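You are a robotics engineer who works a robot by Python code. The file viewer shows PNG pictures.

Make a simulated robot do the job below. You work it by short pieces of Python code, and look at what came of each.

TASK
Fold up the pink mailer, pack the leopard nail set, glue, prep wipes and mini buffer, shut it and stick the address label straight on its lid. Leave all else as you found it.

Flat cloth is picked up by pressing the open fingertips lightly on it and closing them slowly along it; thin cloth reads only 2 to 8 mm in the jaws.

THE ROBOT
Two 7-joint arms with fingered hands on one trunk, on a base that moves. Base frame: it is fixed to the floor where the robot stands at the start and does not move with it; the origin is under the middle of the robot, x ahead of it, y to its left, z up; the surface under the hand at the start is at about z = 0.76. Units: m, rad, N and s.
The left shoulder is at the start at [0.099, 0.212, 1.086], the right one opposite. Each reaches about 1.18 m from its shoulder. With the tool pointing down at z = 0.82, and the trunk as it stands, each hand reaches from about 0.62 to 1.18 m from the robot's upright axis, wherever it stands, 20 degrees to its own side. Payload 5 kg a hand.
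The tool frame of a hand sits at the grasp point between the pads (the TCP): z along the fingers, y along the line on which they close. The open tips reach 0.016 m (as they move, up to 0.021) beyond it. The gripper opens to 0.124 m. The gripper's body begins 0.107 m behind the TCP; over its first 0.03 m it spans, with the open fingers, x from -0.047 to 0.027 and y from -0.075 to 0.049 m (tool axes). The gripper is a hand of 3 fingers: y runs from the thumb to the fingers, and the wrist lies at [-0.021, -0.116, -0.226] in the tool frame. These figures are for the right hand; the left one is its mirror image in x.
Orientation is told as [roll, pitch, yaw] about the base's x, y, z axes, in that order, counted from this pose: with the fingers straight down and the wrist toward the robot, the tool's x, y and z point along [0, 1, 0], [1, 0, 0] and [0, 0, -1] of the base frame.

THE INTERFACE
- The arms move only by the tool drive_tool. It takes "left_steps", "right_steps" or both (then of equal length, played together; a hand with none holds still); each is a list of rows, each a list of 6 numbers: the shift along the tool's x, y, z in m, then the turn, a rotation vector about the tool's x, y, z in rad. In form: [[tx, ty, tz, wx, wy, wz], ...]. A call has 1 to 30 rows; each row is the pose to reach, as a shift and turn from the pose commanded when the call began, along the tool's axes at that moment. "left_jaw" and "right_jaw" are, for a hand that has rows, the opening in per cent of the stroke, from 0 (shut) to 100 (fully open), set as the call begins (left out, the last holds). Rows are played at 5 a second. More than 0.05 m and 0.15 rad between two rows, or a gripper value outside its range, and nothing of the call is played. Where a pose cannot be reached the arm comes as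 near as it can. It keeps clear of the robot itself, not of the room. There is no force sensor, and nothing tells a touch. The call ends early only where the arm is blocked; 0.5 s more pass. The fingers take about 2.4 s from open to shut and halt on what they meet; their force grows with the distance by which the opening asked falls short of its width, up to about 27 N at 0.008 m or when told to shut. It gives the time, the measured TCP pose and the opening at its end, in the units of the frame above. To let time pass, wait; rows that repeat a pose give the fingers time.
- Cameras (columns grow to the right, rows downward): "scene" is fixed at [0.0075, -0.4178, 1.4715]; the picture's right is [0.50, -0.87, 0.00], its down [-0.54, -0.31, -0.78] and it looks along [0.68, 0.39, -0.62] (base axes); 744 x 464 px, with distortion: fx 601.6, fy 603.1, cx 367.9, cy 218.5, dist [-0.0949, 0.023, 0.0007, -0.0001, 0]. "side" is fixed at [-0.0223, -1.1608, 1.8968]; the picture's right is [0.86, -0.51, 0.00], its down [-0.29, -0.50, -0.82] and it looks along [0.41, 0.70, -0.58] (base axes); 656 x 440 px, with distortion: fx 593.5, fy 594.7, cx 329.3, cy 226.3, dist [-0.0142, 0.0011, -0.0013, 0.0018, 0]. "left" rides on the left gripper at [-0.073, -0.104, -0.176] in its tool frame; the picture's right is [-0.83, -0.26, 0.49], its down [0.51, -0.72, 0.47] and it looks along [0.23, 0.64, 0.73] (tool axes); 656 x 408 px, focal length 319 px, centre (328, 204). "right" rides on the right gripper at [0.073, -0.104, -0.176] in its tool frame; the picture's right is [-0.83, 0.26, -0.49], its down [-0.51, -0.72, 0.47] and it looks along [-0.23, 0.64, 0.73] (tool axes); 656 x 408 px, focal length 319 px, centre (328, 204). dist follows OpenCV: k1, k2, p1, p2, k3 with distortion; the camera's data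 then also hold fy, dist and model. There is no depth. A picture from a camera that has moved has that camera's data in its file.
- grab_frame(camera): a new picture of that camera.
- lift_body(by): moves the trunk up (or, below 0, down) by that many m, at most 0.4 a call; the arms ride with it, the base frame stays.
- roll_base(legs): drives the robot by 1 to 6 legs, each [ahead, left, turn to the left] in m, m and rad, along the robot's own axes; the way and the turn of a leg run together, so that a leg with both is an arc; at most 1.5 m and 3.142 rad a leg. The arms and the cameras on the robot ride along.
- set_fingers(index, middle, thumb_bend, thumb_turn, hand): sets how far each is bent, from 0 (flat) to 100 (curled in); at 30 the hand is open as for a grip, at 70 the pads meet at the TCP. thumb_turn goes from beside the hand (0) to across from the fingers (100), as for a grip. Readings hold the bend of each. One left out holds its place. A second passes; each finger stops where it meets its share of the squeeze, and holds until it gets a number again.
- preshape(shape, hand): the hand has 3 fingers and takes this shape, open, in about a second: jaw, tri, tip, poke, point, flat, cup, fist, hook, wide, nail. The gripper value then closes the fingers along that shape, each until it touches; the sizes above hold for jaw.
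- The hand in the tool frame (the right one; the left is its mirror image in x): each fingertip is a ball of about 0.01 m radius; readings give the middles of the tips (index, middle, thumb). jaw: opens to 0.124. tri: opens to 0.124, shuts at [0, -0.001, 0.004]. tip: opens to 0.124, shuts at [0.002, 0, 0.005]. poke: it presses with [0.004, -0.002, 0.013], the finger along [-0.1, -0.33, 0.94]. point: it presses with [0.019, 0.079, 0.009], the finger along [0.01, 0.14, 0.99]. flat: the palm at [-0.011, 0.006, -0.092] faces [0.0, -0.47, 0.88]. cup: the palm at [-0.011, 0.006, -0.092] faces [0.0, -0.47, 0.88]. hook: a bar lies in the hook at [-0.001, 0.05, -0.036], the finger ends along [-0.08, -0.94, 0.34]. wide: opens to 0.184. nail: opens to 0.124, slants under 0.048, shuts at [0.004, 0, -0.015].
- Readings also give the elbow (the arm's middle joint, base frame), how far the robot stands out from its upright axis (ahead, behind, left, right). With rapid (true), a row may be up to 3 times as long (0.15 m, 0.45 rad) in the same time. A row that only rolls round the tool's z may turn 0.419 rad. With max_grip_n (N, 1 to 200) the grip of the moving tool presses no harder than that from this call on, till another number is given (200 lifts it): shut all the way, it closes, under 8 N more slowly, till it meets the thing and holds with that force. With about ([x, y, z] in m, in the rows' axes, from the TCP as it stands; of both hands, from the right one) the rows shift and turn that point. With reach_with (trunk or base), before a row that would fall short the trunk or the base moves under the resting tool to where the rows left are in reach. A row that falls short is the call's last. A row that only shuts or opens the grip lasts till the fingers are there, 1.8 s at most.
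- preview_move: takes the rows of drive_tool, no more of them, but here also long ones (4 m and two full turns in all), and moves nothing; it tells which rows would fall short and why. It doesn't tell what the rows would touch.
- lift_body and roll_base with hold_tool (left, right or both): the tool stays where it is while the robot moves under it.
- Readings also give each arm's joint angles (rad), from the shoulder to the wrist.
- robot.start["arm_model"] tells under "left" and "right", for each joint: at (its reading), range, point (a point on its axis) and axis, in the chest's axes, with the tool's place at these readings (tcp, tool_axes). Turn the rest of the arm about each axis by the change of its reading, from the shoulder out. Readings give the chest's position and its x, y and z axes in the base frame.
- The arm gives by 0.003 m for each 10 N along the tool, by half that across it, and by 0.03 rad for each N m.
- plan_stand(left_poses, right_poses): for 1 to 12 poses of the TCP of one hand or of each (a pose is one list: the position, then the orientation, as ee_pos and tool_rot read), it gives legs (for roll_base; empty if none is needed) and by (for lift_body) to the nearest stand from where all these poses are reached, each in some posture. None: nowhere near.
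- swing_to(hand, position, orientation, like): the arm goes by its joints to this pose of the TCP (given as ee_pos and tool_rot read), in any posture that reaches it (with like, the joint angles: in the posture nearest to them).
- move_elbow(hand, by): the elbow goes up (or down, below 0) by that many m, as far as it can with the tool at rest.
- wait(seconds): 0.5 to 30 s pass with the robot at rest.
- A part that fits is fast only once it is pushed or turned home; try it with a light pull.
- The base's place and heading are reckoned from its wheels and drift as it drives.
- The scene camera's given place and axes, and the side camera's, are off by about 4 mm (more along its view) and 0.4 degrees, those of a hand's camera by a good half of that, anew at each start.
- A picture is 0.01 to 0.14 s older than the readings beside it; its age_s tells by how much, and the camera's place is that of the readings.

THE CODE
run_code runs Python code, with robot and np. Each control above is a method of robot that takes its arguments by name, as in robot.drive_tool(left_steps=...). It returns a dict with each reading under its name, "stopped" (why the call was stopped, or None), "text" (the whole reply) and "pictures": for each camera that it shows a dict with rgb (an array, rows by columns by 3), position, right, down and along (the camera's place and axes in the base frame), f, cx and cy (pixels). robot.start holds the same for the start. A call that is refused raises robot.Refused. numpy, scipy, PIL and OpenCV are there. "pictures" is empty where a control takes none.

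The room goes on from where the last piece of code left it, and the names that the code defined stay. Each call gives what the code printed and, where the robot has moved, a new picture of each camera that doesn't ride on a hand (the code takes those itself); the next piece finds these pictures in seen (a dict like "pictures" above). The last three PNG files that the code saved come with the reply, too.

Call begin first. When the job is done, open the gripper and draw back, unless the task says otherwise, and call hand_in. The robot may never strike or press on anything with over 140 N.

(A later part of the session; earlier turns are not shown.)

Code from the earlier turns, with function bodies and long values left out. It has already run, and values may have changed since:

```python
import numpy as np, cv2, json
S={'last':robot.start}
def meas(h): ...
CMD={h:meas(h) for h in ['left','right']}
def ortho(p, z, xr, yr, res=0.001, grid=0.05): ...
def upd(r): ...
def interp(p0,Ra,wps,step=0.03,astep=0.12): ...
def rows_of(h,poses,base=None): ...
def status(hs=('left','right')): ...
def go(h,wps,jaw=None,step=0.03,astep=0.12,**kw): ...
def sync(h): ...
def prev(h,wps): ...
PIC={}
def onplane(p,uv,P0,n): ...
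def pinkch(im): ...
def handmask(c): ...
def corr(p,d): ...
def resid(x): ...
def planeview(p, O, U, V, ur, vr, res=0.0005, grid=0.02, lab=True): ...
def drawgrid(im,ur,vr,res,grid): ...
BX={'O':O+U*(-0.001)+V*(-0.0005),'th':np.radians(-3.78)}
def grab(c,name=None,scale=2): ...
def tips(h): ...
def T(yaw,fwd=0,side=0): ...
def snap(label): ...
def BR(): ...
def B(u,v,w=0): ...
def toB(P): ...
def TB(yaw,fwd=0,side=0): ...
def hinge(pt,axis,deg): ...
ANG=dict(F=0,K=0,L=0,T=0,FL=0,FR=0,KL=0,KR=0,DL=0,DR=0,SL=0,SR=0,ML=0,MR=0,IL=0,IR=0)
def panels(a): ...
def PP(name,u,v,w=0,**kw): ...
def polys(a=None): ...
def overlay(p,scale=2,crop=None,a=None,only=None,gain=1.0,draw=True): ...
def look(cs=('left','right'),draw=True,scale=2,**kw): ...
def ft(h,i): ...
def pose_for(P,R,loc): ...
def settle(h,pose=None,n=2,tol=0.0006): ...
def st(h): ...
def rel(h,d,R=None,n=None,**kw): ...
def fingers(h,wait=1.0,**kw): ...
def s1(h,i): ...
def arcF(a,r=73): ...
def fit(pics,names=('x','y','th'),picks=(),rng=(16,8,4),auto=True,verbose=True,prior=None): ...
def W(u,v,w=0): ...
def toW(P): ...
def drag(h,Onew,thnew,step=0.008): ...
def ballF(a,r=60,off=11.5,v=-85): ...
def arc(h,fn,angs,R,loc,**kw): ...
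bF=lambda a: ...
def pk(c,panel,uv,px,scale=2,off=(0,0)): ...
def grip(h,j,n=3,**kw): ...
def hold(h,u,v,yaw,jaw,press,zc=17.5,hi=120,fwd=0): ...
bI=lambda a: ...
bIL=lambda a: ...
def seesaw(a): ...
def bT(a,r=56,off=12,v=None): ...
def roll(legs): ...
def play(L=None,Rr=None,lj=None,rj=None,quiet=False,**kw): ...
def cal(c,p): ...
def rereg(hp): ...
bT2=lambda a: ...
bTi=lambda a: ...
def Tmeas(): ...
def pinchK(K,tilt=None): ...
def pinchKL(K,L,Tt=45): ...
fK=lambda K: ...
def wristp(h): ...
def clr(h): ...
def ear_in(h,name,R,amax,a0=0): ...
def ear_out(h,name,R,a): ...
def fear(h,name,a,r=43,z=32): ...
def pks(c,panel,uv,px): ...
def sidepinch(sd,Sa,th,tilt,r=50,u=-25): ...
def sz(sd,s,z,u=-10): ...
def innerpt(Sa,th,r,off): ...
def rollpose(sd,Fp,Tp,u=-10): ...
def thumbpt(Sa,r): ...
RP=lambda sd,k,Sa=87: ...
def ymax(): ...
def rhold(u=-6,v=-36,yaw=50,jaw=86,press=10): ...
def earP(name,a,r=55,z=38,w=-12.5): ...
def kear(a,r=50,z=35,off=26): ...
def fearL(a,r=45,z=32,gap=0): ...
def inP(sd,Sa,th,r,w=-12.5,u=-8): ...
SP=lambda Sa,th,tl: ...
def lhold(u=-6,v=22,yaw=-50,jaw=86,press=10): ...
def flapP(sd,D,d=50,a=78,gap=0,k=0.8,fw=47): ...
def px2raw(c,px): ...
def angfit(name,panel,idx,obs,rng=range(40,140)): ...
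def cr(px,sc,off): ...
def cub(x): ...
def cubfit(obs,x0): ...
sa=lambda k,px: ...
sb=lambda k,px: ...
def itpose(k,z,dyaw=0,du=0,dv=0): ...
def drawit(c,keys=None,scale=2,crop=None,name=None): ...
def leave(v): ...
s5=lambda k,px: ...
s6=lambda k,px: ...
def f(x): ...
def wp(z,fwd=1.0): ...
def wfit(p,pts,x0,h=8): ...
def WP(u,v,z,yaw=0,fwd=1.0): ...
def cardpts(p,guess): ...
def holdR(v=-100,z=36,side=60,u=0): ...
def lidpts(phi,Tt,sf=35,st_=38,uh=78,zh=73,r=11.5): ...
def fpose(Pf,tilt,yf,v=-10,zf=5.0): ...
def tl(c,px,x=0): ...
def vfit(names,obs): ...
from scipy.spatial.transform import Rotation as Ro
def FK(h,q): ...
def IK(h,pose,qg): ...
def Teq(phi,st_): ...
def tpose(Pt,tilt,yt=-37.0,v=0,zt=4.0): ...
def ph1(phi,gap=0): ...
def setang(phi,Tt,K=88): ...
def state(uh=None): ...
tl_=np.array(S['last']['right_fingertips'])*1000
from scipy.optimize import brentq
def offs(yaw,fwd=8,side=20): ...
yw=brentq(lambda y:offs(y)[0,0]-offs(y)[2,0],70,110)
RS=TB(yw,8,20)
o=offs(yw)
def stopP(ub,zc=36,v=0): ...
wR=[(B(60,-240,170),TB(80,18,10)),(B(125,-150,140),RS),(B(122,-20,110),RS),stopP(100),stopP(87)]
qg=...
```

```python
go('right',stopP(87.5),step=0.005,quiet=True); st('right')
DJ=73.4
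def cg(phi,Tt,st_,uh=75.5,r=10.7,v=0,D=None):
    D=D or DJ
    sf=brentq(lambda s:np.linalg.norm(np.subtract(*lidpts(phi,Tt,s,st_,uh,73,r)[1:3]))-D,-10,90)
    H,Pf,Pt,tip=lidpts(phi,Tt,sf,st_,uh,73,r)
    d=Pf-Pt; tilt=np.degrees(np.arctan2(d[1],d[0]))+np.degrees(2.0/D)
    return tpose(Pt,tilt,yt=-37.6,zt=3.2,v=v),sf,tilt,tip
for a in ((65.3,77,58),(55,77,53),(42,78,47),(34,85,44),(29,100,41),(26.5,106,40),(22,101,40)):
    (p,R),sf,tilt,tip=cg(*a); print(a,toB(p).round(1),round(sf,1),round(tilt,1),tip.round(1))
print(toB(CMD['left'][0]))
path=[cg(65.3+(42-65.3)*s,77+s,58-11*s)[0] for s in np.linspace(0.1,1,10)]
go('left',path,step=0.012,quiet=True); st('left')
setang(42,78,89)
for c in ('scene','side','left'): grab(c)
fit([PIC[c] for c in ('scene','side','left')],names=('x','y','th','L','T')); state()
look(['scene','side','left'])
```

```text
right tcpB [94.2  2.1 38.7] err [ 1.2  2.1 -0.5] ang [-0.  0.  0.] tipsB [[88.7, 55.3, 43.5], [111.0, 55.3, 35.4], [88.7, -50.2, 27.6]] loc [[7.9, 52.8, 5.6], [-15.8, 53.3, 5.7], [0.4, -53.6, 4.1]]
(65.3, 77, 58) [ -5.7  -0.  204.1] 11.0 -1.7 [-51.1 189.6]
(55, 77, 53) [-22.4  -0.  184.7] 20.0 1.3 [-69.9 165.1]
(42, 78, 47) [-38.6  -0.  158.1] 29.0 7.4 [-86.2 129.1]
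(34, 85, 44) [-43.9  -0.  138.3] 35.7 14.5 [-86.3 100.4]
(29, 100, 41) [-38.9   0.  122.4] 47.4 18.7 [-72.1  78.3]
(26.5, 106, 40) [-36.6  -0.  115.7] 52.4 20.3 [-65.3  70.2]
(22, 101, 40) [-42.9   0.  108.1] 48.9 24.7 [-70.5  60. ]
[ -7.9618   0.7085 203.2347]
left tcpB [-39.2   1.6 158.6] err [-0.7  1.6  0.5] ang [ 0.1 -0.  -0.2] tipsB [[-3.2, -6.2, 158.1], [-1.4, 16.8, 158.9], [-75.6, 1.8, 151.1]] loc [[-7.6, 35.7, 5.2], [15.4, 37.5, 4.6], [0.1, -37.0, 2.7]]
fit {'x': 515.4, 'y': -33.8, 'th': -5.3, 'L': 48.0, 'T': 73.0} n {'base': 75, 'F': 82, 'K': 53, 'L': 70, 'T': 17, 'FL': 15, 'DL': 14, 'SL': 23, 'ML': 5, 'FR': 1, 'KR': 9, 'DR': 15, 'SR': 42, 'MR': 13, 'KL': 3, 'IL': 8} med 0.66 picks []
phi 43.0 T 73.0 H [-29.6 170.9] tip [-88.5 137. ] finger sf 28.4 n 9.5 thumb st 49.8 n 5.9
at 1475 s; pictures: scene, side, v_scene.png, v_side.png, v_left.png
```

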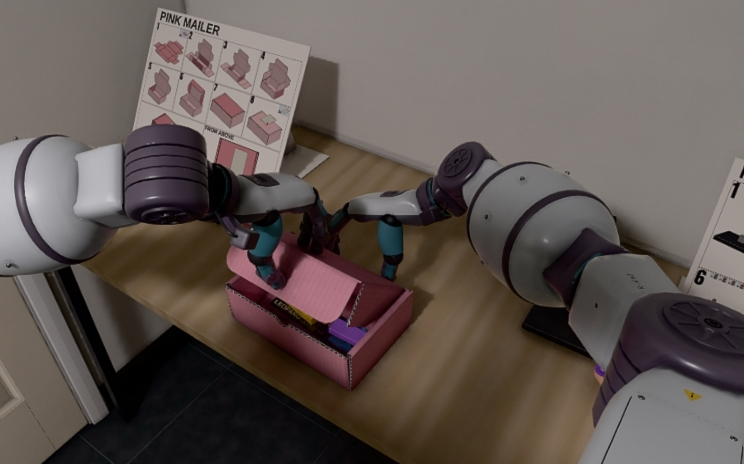

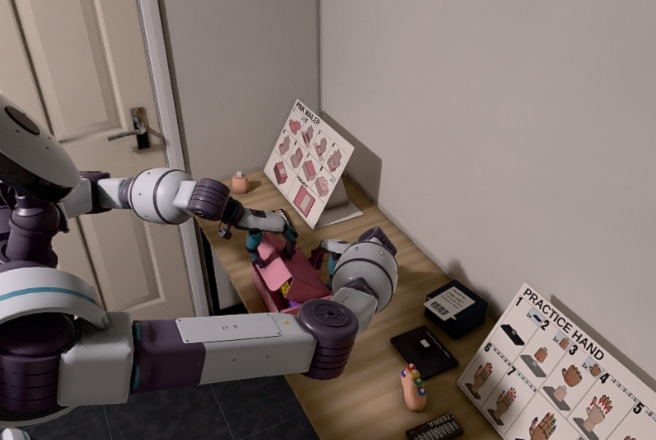

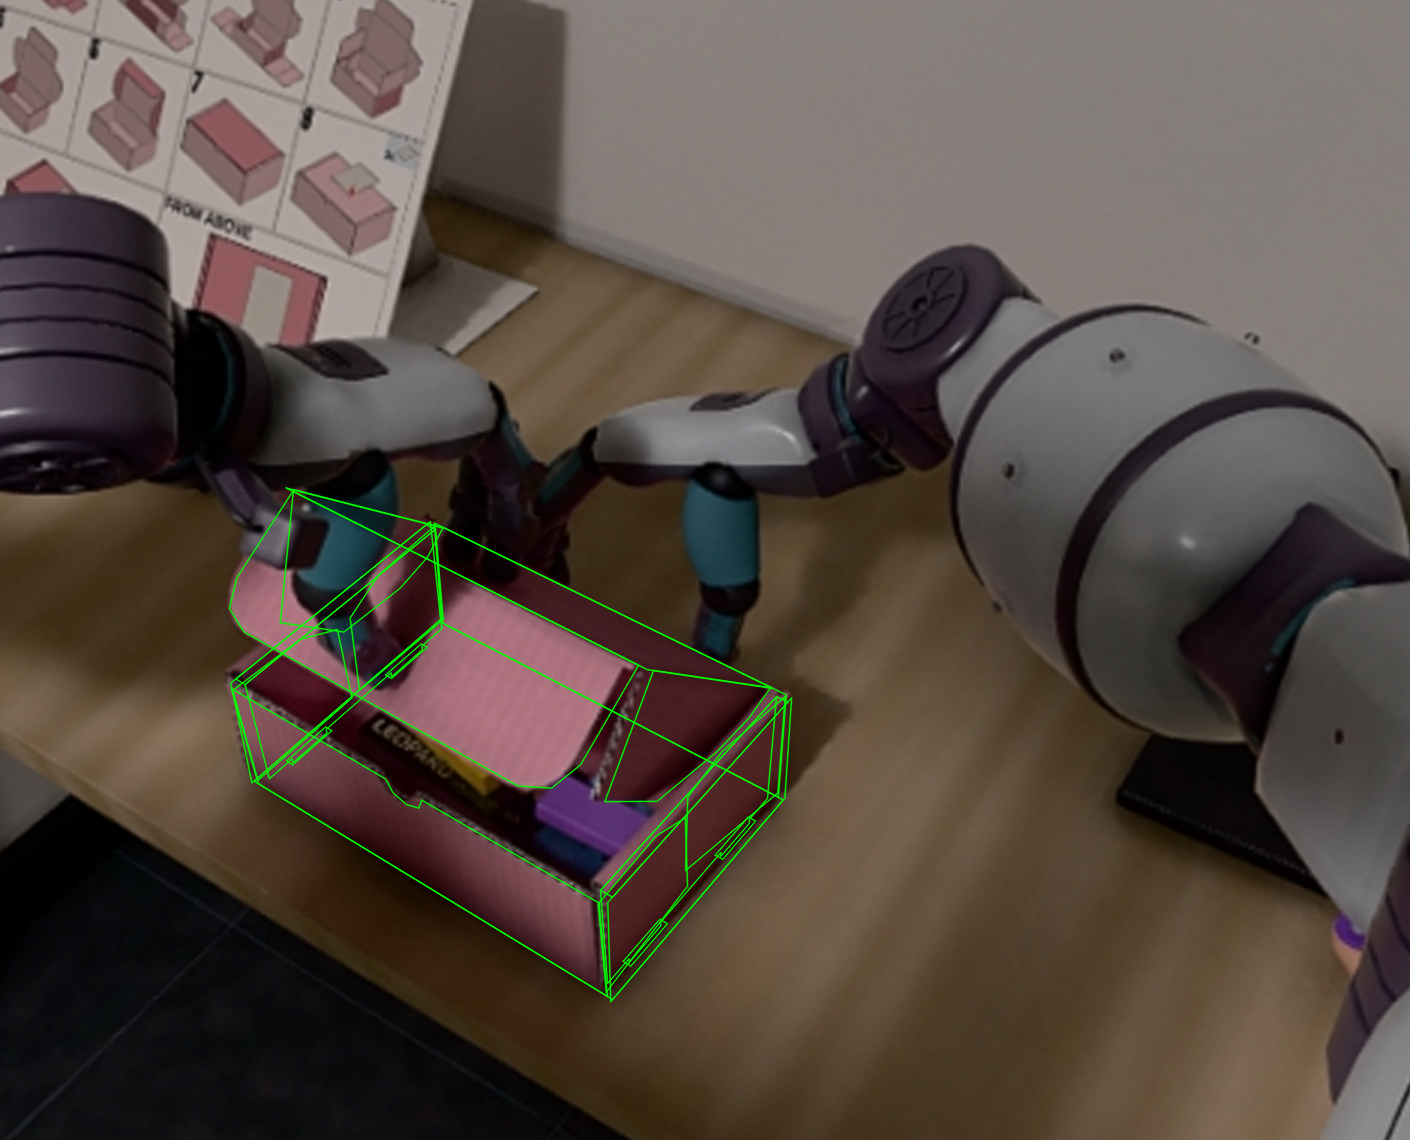

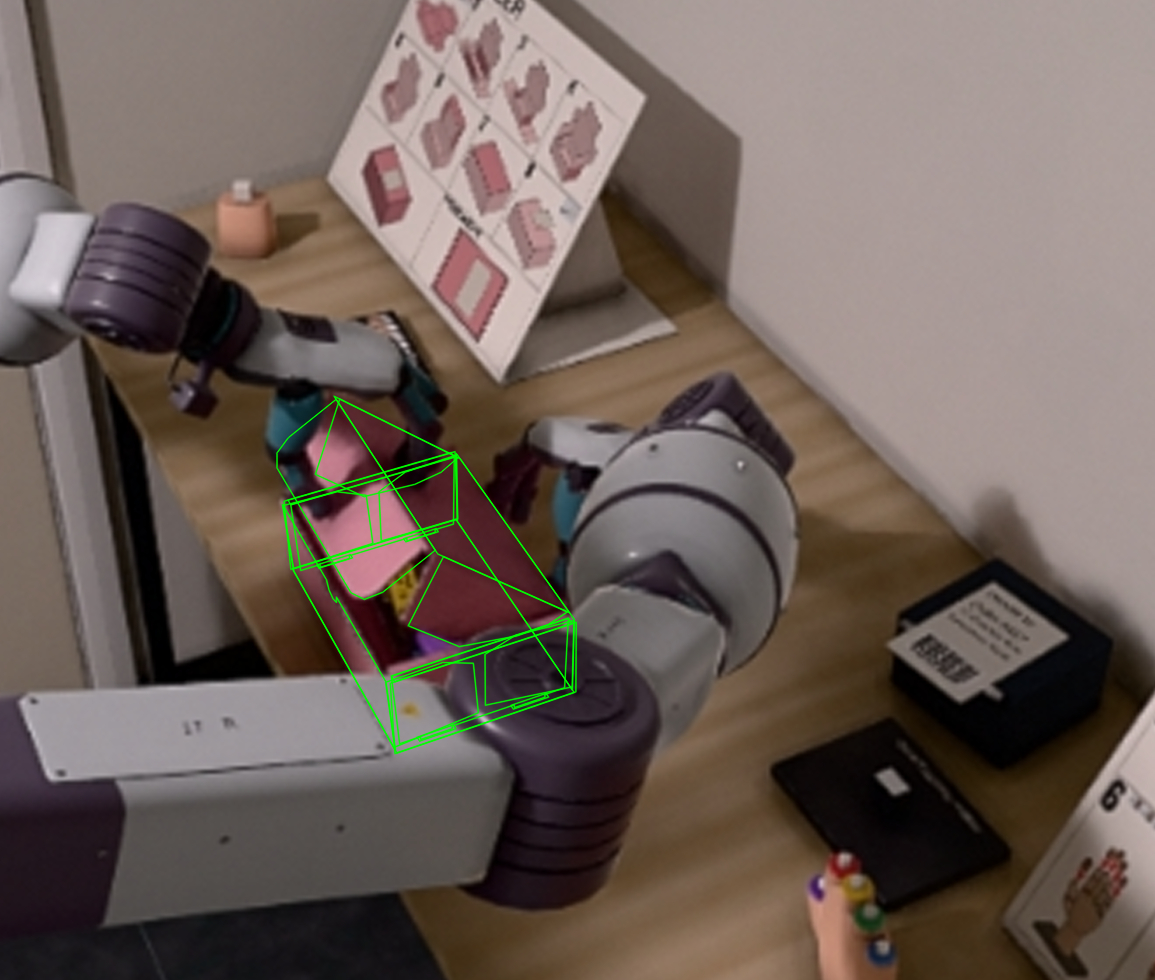

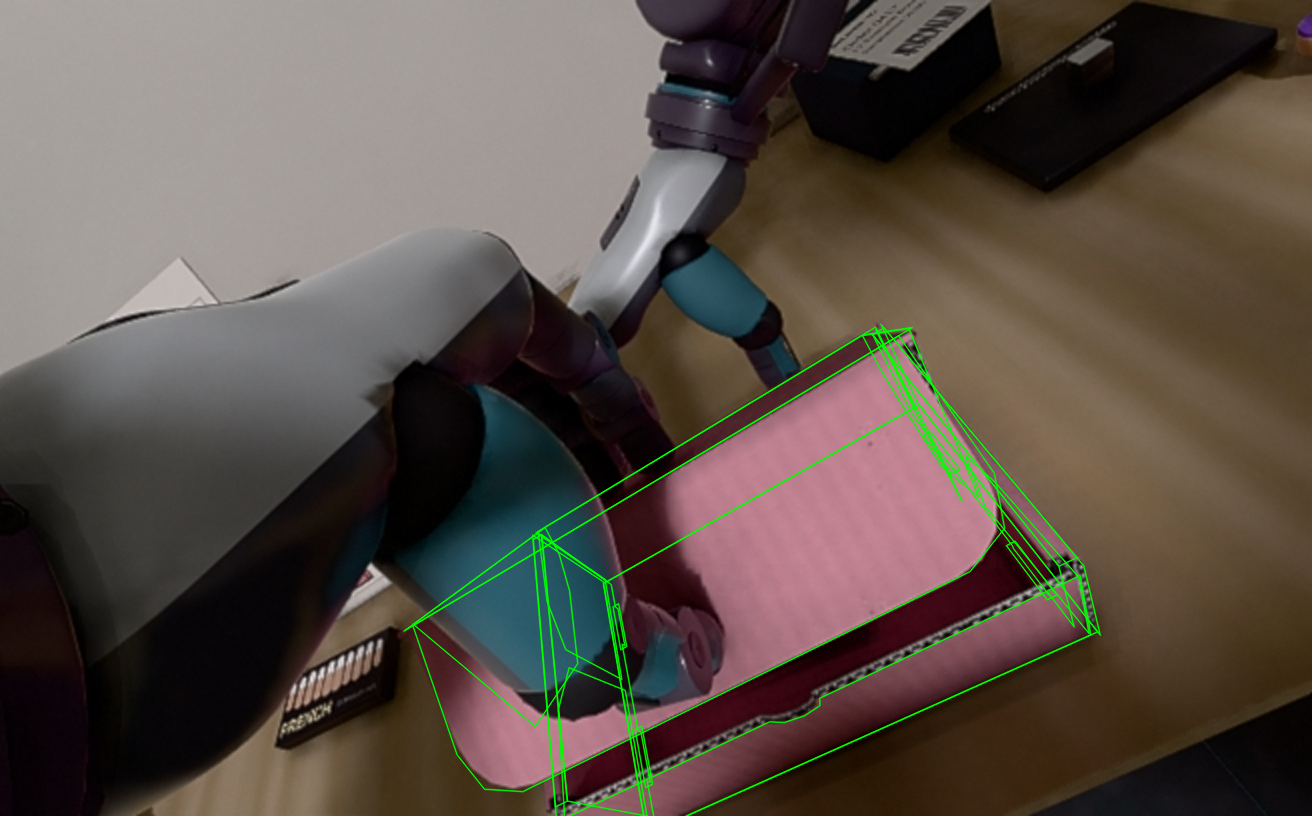

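```python
BX['O']=np.array([0.5155,-0.0315,0.7608]); BX['th']=np.radians(-5.5)
def interp(keys,n):
    keys=np.array(keys,float); out=[]
    for a,b in zip(keys[:-1],keys[1:]):
        out+=[a+(b-a)*s for s in np.linspace(0,1,n+1)[1:]]
    return out
path=[cg(*k)[0] for k in interp([(42,78,47),(34,86,44),(29.5,101,41)],4)]
go('left',path,step=0.012,quiet=True); st('left'); st('right')
setang(29.5,101,89)
look(['scene','side','left'])
```

```text
Traceback (most recent call last):
  File "code190", line 8, in <module>
    go('left',path,step=0.012,quiet=True); st('left'); st('right')
    ~~^^^^^^^^^^^^^^^^^^^^^^^^^^^^^^^^^^^
  File "code3", line 50, in go
    P=interp(*CMD[h],wps,step,astep)
TypeError: interp() takes 2 positional arguments but 5 were given
at 1475 s; pictures: none, as the robot has not moved
```

```python
kint=interp
def interp(p,R,wps,step=0.03,astep=0.12):
    if isinstance(wps,tuple) and isinstance(wps[0],np.ndarray) and wps[0].shape==(3,): wps=[wps]
    out=[]
    for q,Q in wps:
        q=np.array(q,float); rv=Ro.from_matrix(R.T@Q).as_rotvec()
        n=max(1,int(np.ceil(max(np.linalg.norm(q-p)/step,np.linalg.norm(rv)/astep)-1e-9)))
        for i in range(1,n+1):
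            s=i/n; out.append((p+(q-p)*s,R@Ro.from_rotvec(rv*s).as_matrix()))
        p,R=q,Q
    return out
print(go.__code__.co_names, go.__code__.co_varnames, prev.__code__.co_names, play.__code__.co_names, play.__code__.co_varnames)
path=[cg(*k)[0] for k in kint([(42,78,47),(34,86,44),(29.5,101,41)],4)]
print(prev('left',path)[:60], len(interp(*CMD['left'],path,0.012,0.12)))
```

```text
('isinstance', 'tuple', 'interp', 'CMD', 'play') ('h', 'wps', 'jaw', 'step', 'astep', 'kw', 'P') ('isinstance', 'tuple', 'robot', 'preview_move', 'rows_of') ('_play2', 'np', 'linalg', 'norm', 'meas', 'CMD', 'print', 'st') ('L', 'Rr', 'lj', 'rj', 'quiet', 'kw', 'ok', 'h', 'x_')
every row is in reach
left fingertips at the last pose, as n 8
at 1475 s; pictures: scene, side
```

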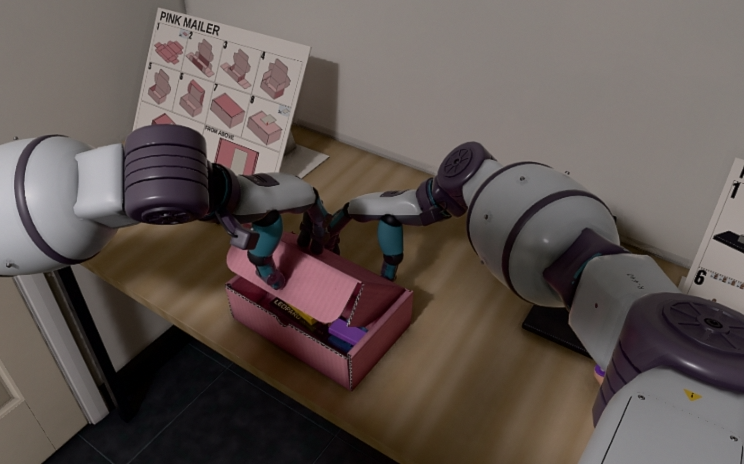

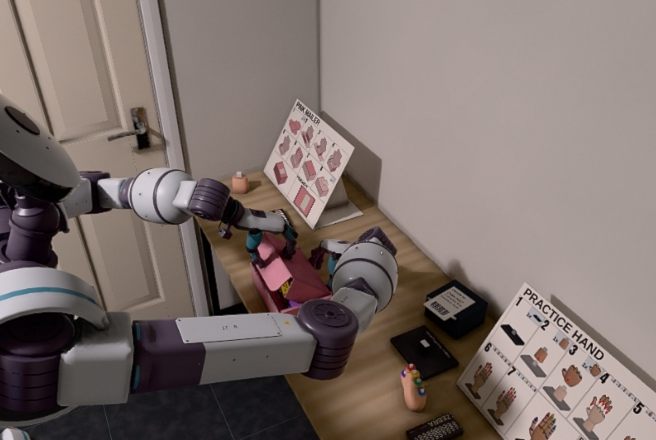

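```python
go('left',path,step=0.012,quiet=True); st('left'); st('right')
setang(29.5,101,89)
look(['scene','side','left'])
```

```text
left tcpB [-37.9   0.5 125.3] err [-0.1  0.5  2.3] ang [ 0.2  0.2 -0.5] tipsB [[-2.4, -7.5, 131.4], [-0.9, 15.0, 131.8], [-74.4, 0.5, 109.6]] loc [[-7.6, 35.7, 5.2], [14.9, 37.1, 5.3], [-0.3, -39.5, 3.6]]
right tcpB [93.3  1.2 40.2] err [0.3 1.  1. ] ang [-0.  0.  0.] tipsB [[87.8, 54.4, 45.0], [110.1, 54.5, 36.9], [88.2, -50.9, 30.4]] loc [[7.9, 52.8, 5.6], [-15.8, 53.3, 5.7], [0.4, -53.2, 2.8]]
at 1477 s; pictures: scene, side, v_scene.png, v_side.png, v_left.png
```

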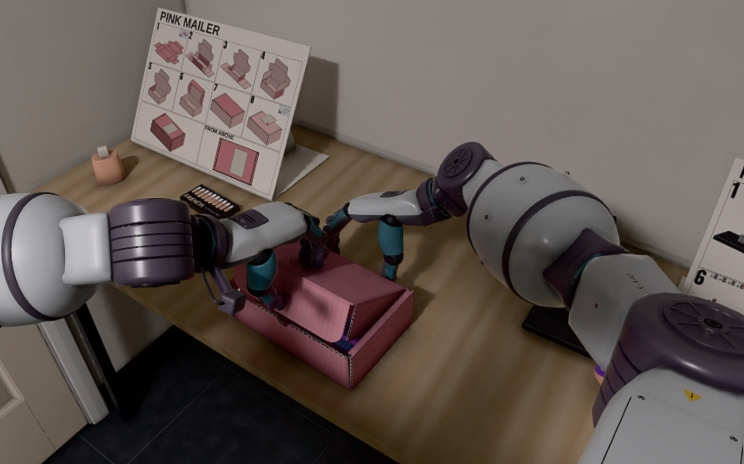

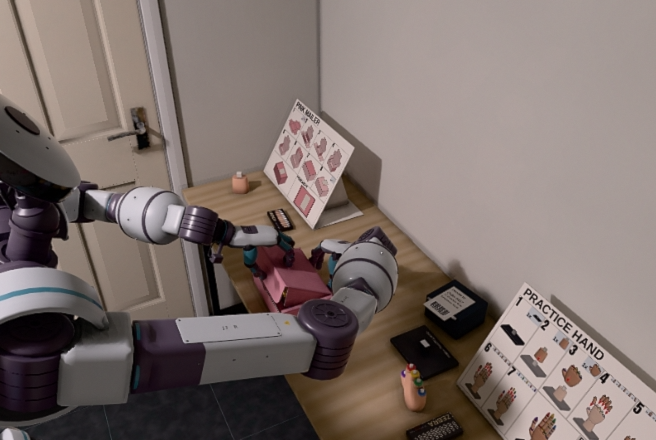

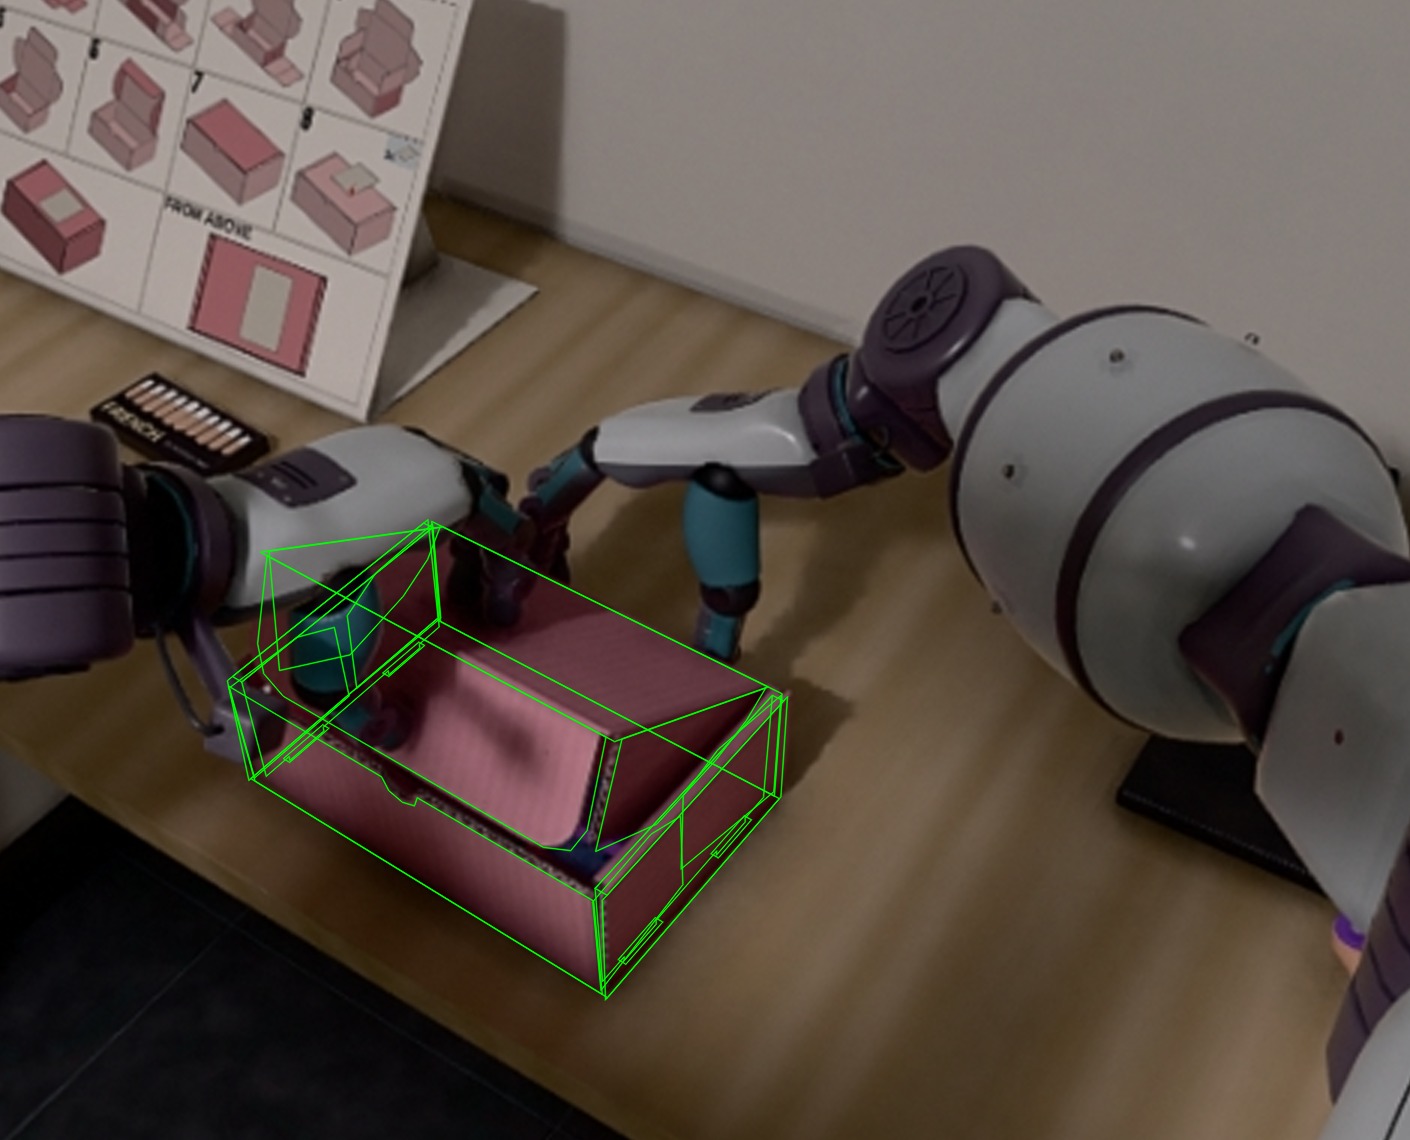

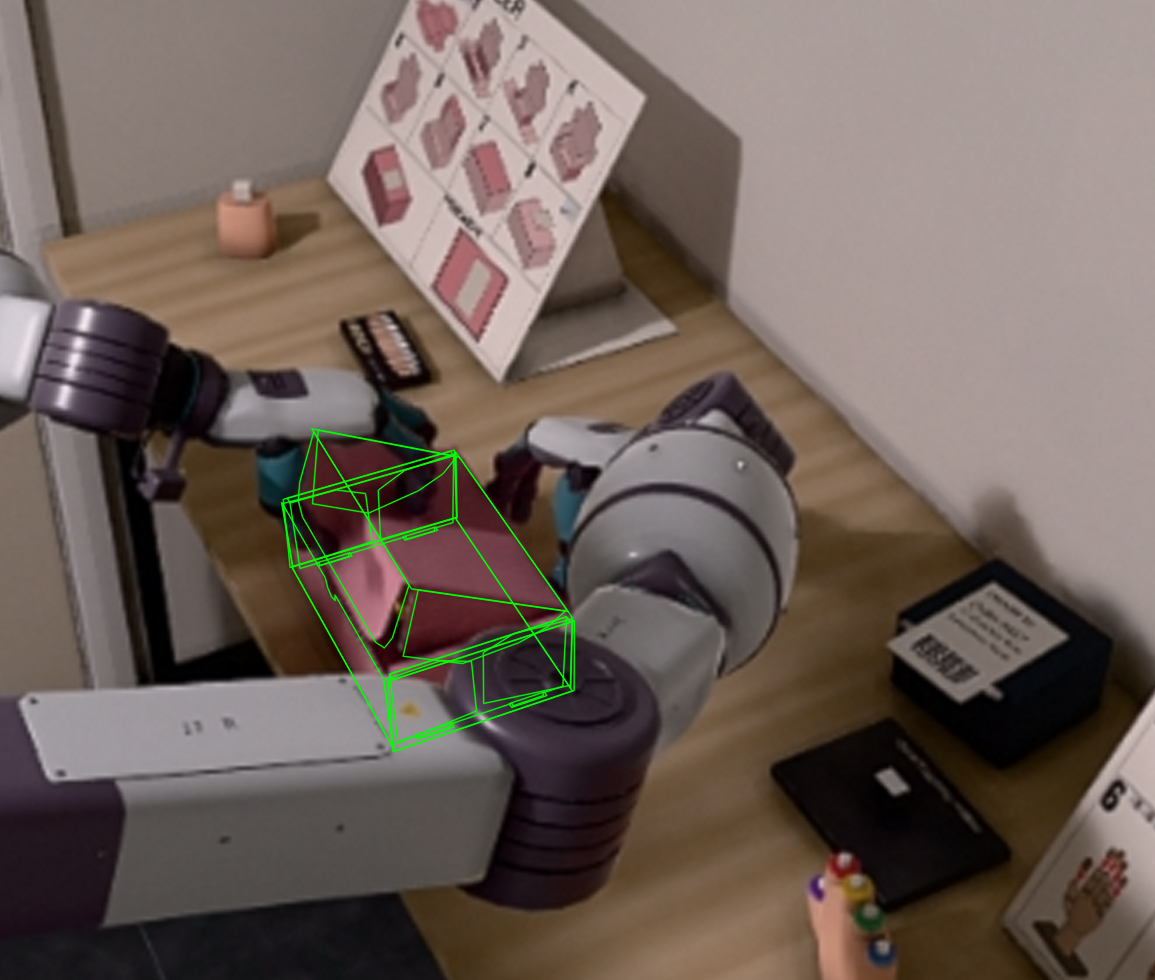

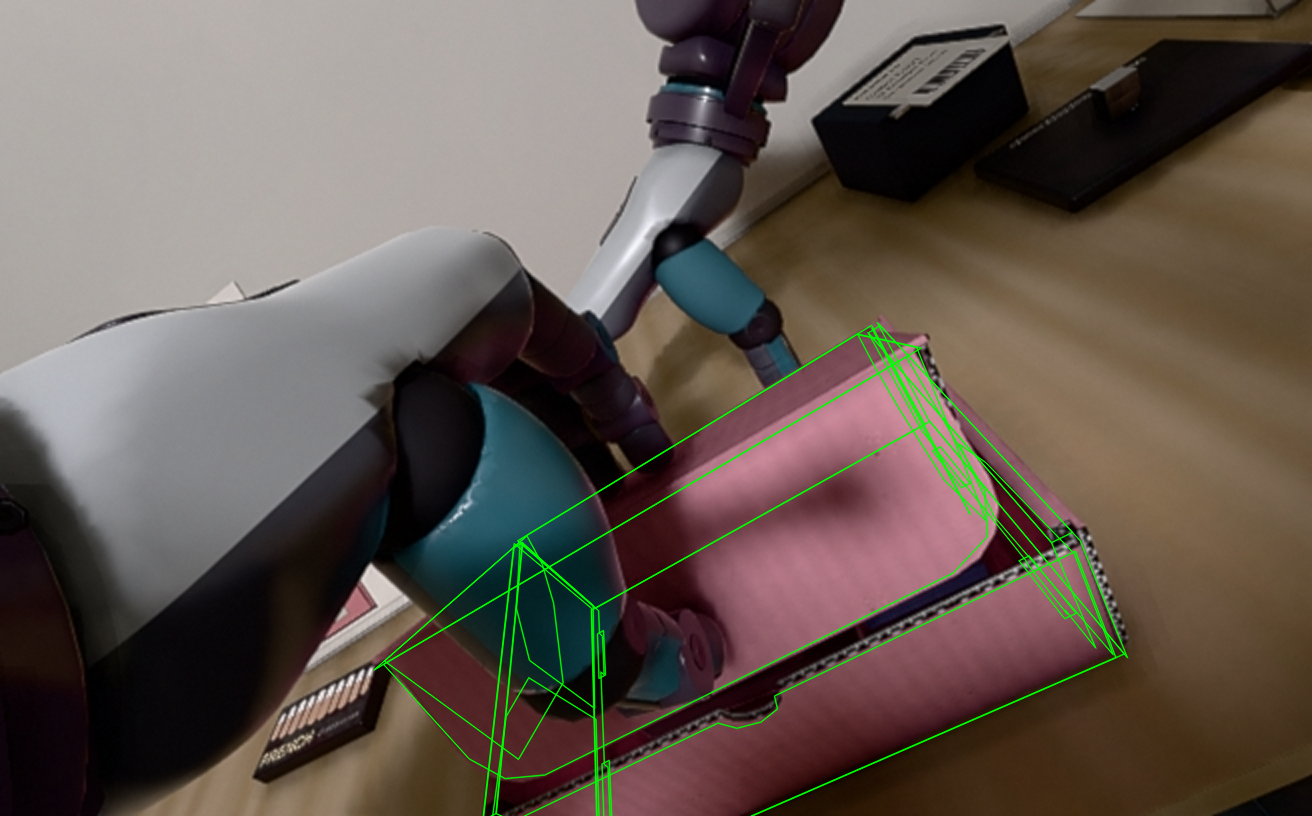

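```python
st('left'); st('right')
```

```text
left tcpB [-37.9   0.5 125.3] err [-0.1  0.5  2.3] ang [ 0.2  0.2 -0.5] tipsB [[-2.4, -7.5, 131.4], [-0.9, 15.0, 131.8], [-74.4, 0.5, 109.6]] loc [[-7.6, 35.7, 5.2], [14.9, 37.1, 5.3], [-0.3, -39.5, 3.6]]
right tcpB [93.3  1.2 40.2] err [0.3 1.  1. ] ang [-0.  0.  0.] tipsB [[87.8, 54.4, 45.0], [110.1, 54.5, 36.9], [88.2, -50.9, 30.4]] loc [[7.9, 52.8, 5.6], [-15.8, 53.3, 5.7], [0.4, -53.2, 2.8]]
at 1477 s; pictures: none, as the robot has not moved
```

```python
look(('scene','side','right'),draw=False)
for k in [(29.5,101,41),(26.5,106,40),(22,101,40),(18,100,40),(14,98,36)]:
    p,sf,tilt,tip=cg(*k); print(k,np.round(toB(p[0]),1),round(sf,1),round(tilt,1),np.round(tip,1), np.round(lidpts(k[0],k[1],sf,k[2],75.5,73,10.7)[2],1))
print(DJ)
```

```text
(29.5, 101, 41) [-37.9   0.  123. ] 48.1 18.3 [-71.   79.2] [-72.6 108.2]
(26.5, 106, 40) [-36.6   0.  115.7] 52.4 20.3 [-65.3  70.2] [-70.7  99.6]
(22, 101, 40) [-42.9   0.  108.1] 48.9 24.7 [-70.5  60. ] [-75.7  89.5]
(18, 100, 40) [-45.7   0.  100. ] 48.3 28.6 [-70.4  50. ] [-77.1  79.2]
(14, 98, 36) [-46.5  -0.   93.6] 50.1 28.2 [-70.8  40.1] [-78.1  73. ]
73.4
at 1477 s; pictures: v_scene.png, v_side.png, v_right.png
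```

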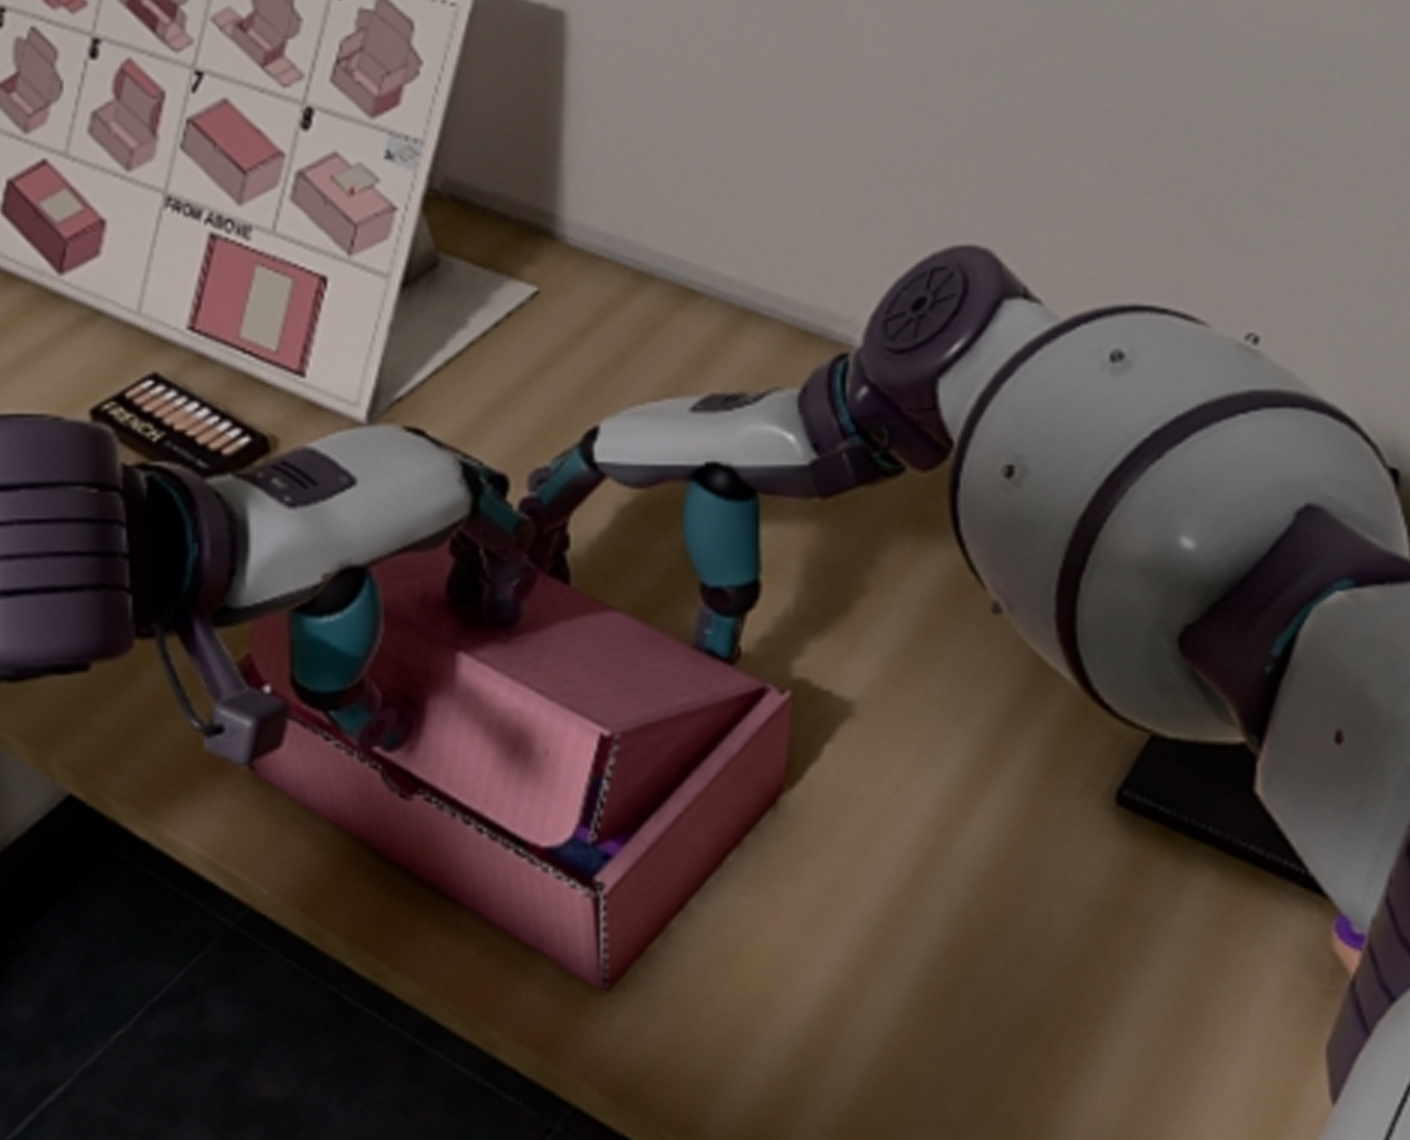

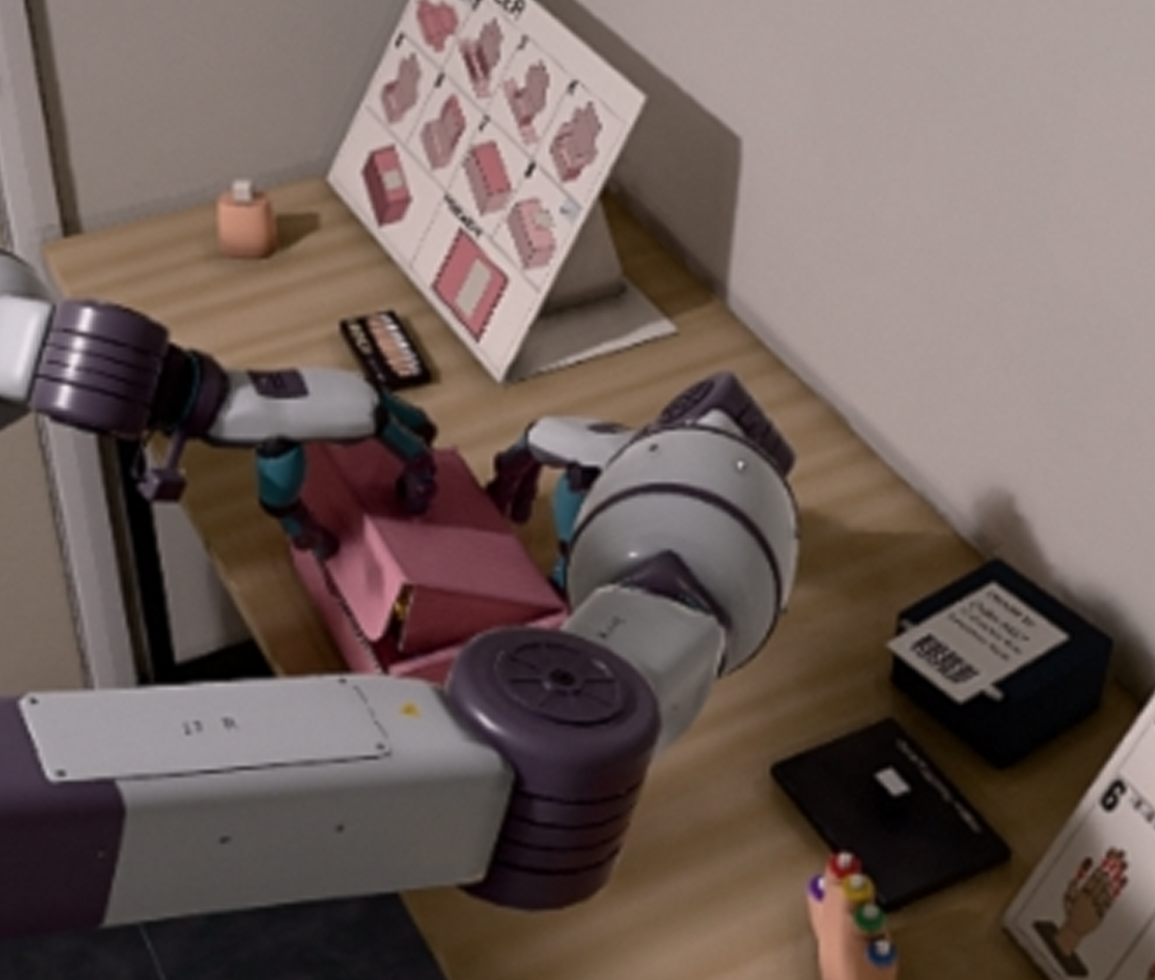

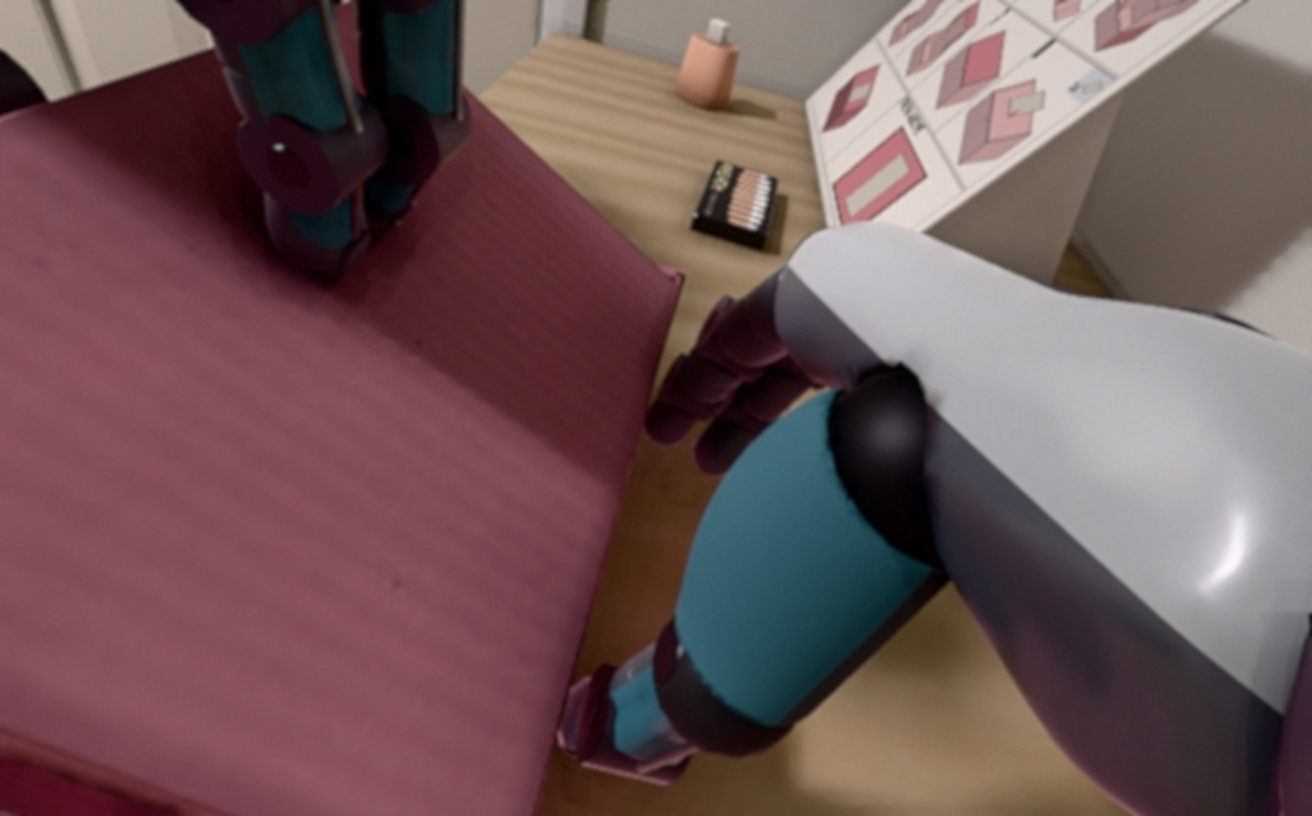

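```python
go('left',[cg(*k)[0] for k in kint([(29.5,101,41),(26.5,106,40),(22,101,40)],3)],step=0.012)
st('left'); st('right')
setang(22,101,89)
look(('scene','left'),draw=False)
```

```text
left pos [ 0.4736 -0.0271  0.8703] rpy [  0.1 -24.9  -5.9] err mm [0.8 0.3 1.4] ang [ 0.1 -0.2 -0.4] gap 0.0539 q [0.904, 1.0, -0.841, 2.342, 0.031, -1.126, 1.136]
left tcpB [-42.1   0.4 109.5] err [0.7 0.4 1.4] ang [ 0.1 -0.2 -0.4] tipsB [[-6.6, -8.1, 120.7], [-5.2, 16.1, 120.9], [-74.7, 0.7, 91.1]] loc [[-8.2, 37.0, 4.8], [16.0, 38.2, 5.2], [0.1, -37.3, 3.0]]
right tcpB [93.5  1.6 40.1] err [0.5 1.3 0.9] ang [-0.1  0.1 -0. ] tipsB [[86.9, 50.7, 45.2], [111.7, 51.7, 37.8], [88.2, -45.1, 30.1]] loc [[9.0, 48.8, 5.0], [-16.8, 50.5, 3.7], [0.6, -47.8, 3.9]]
at 1479 s; pictures: scene, side, v_scene.png, v_left.png
```

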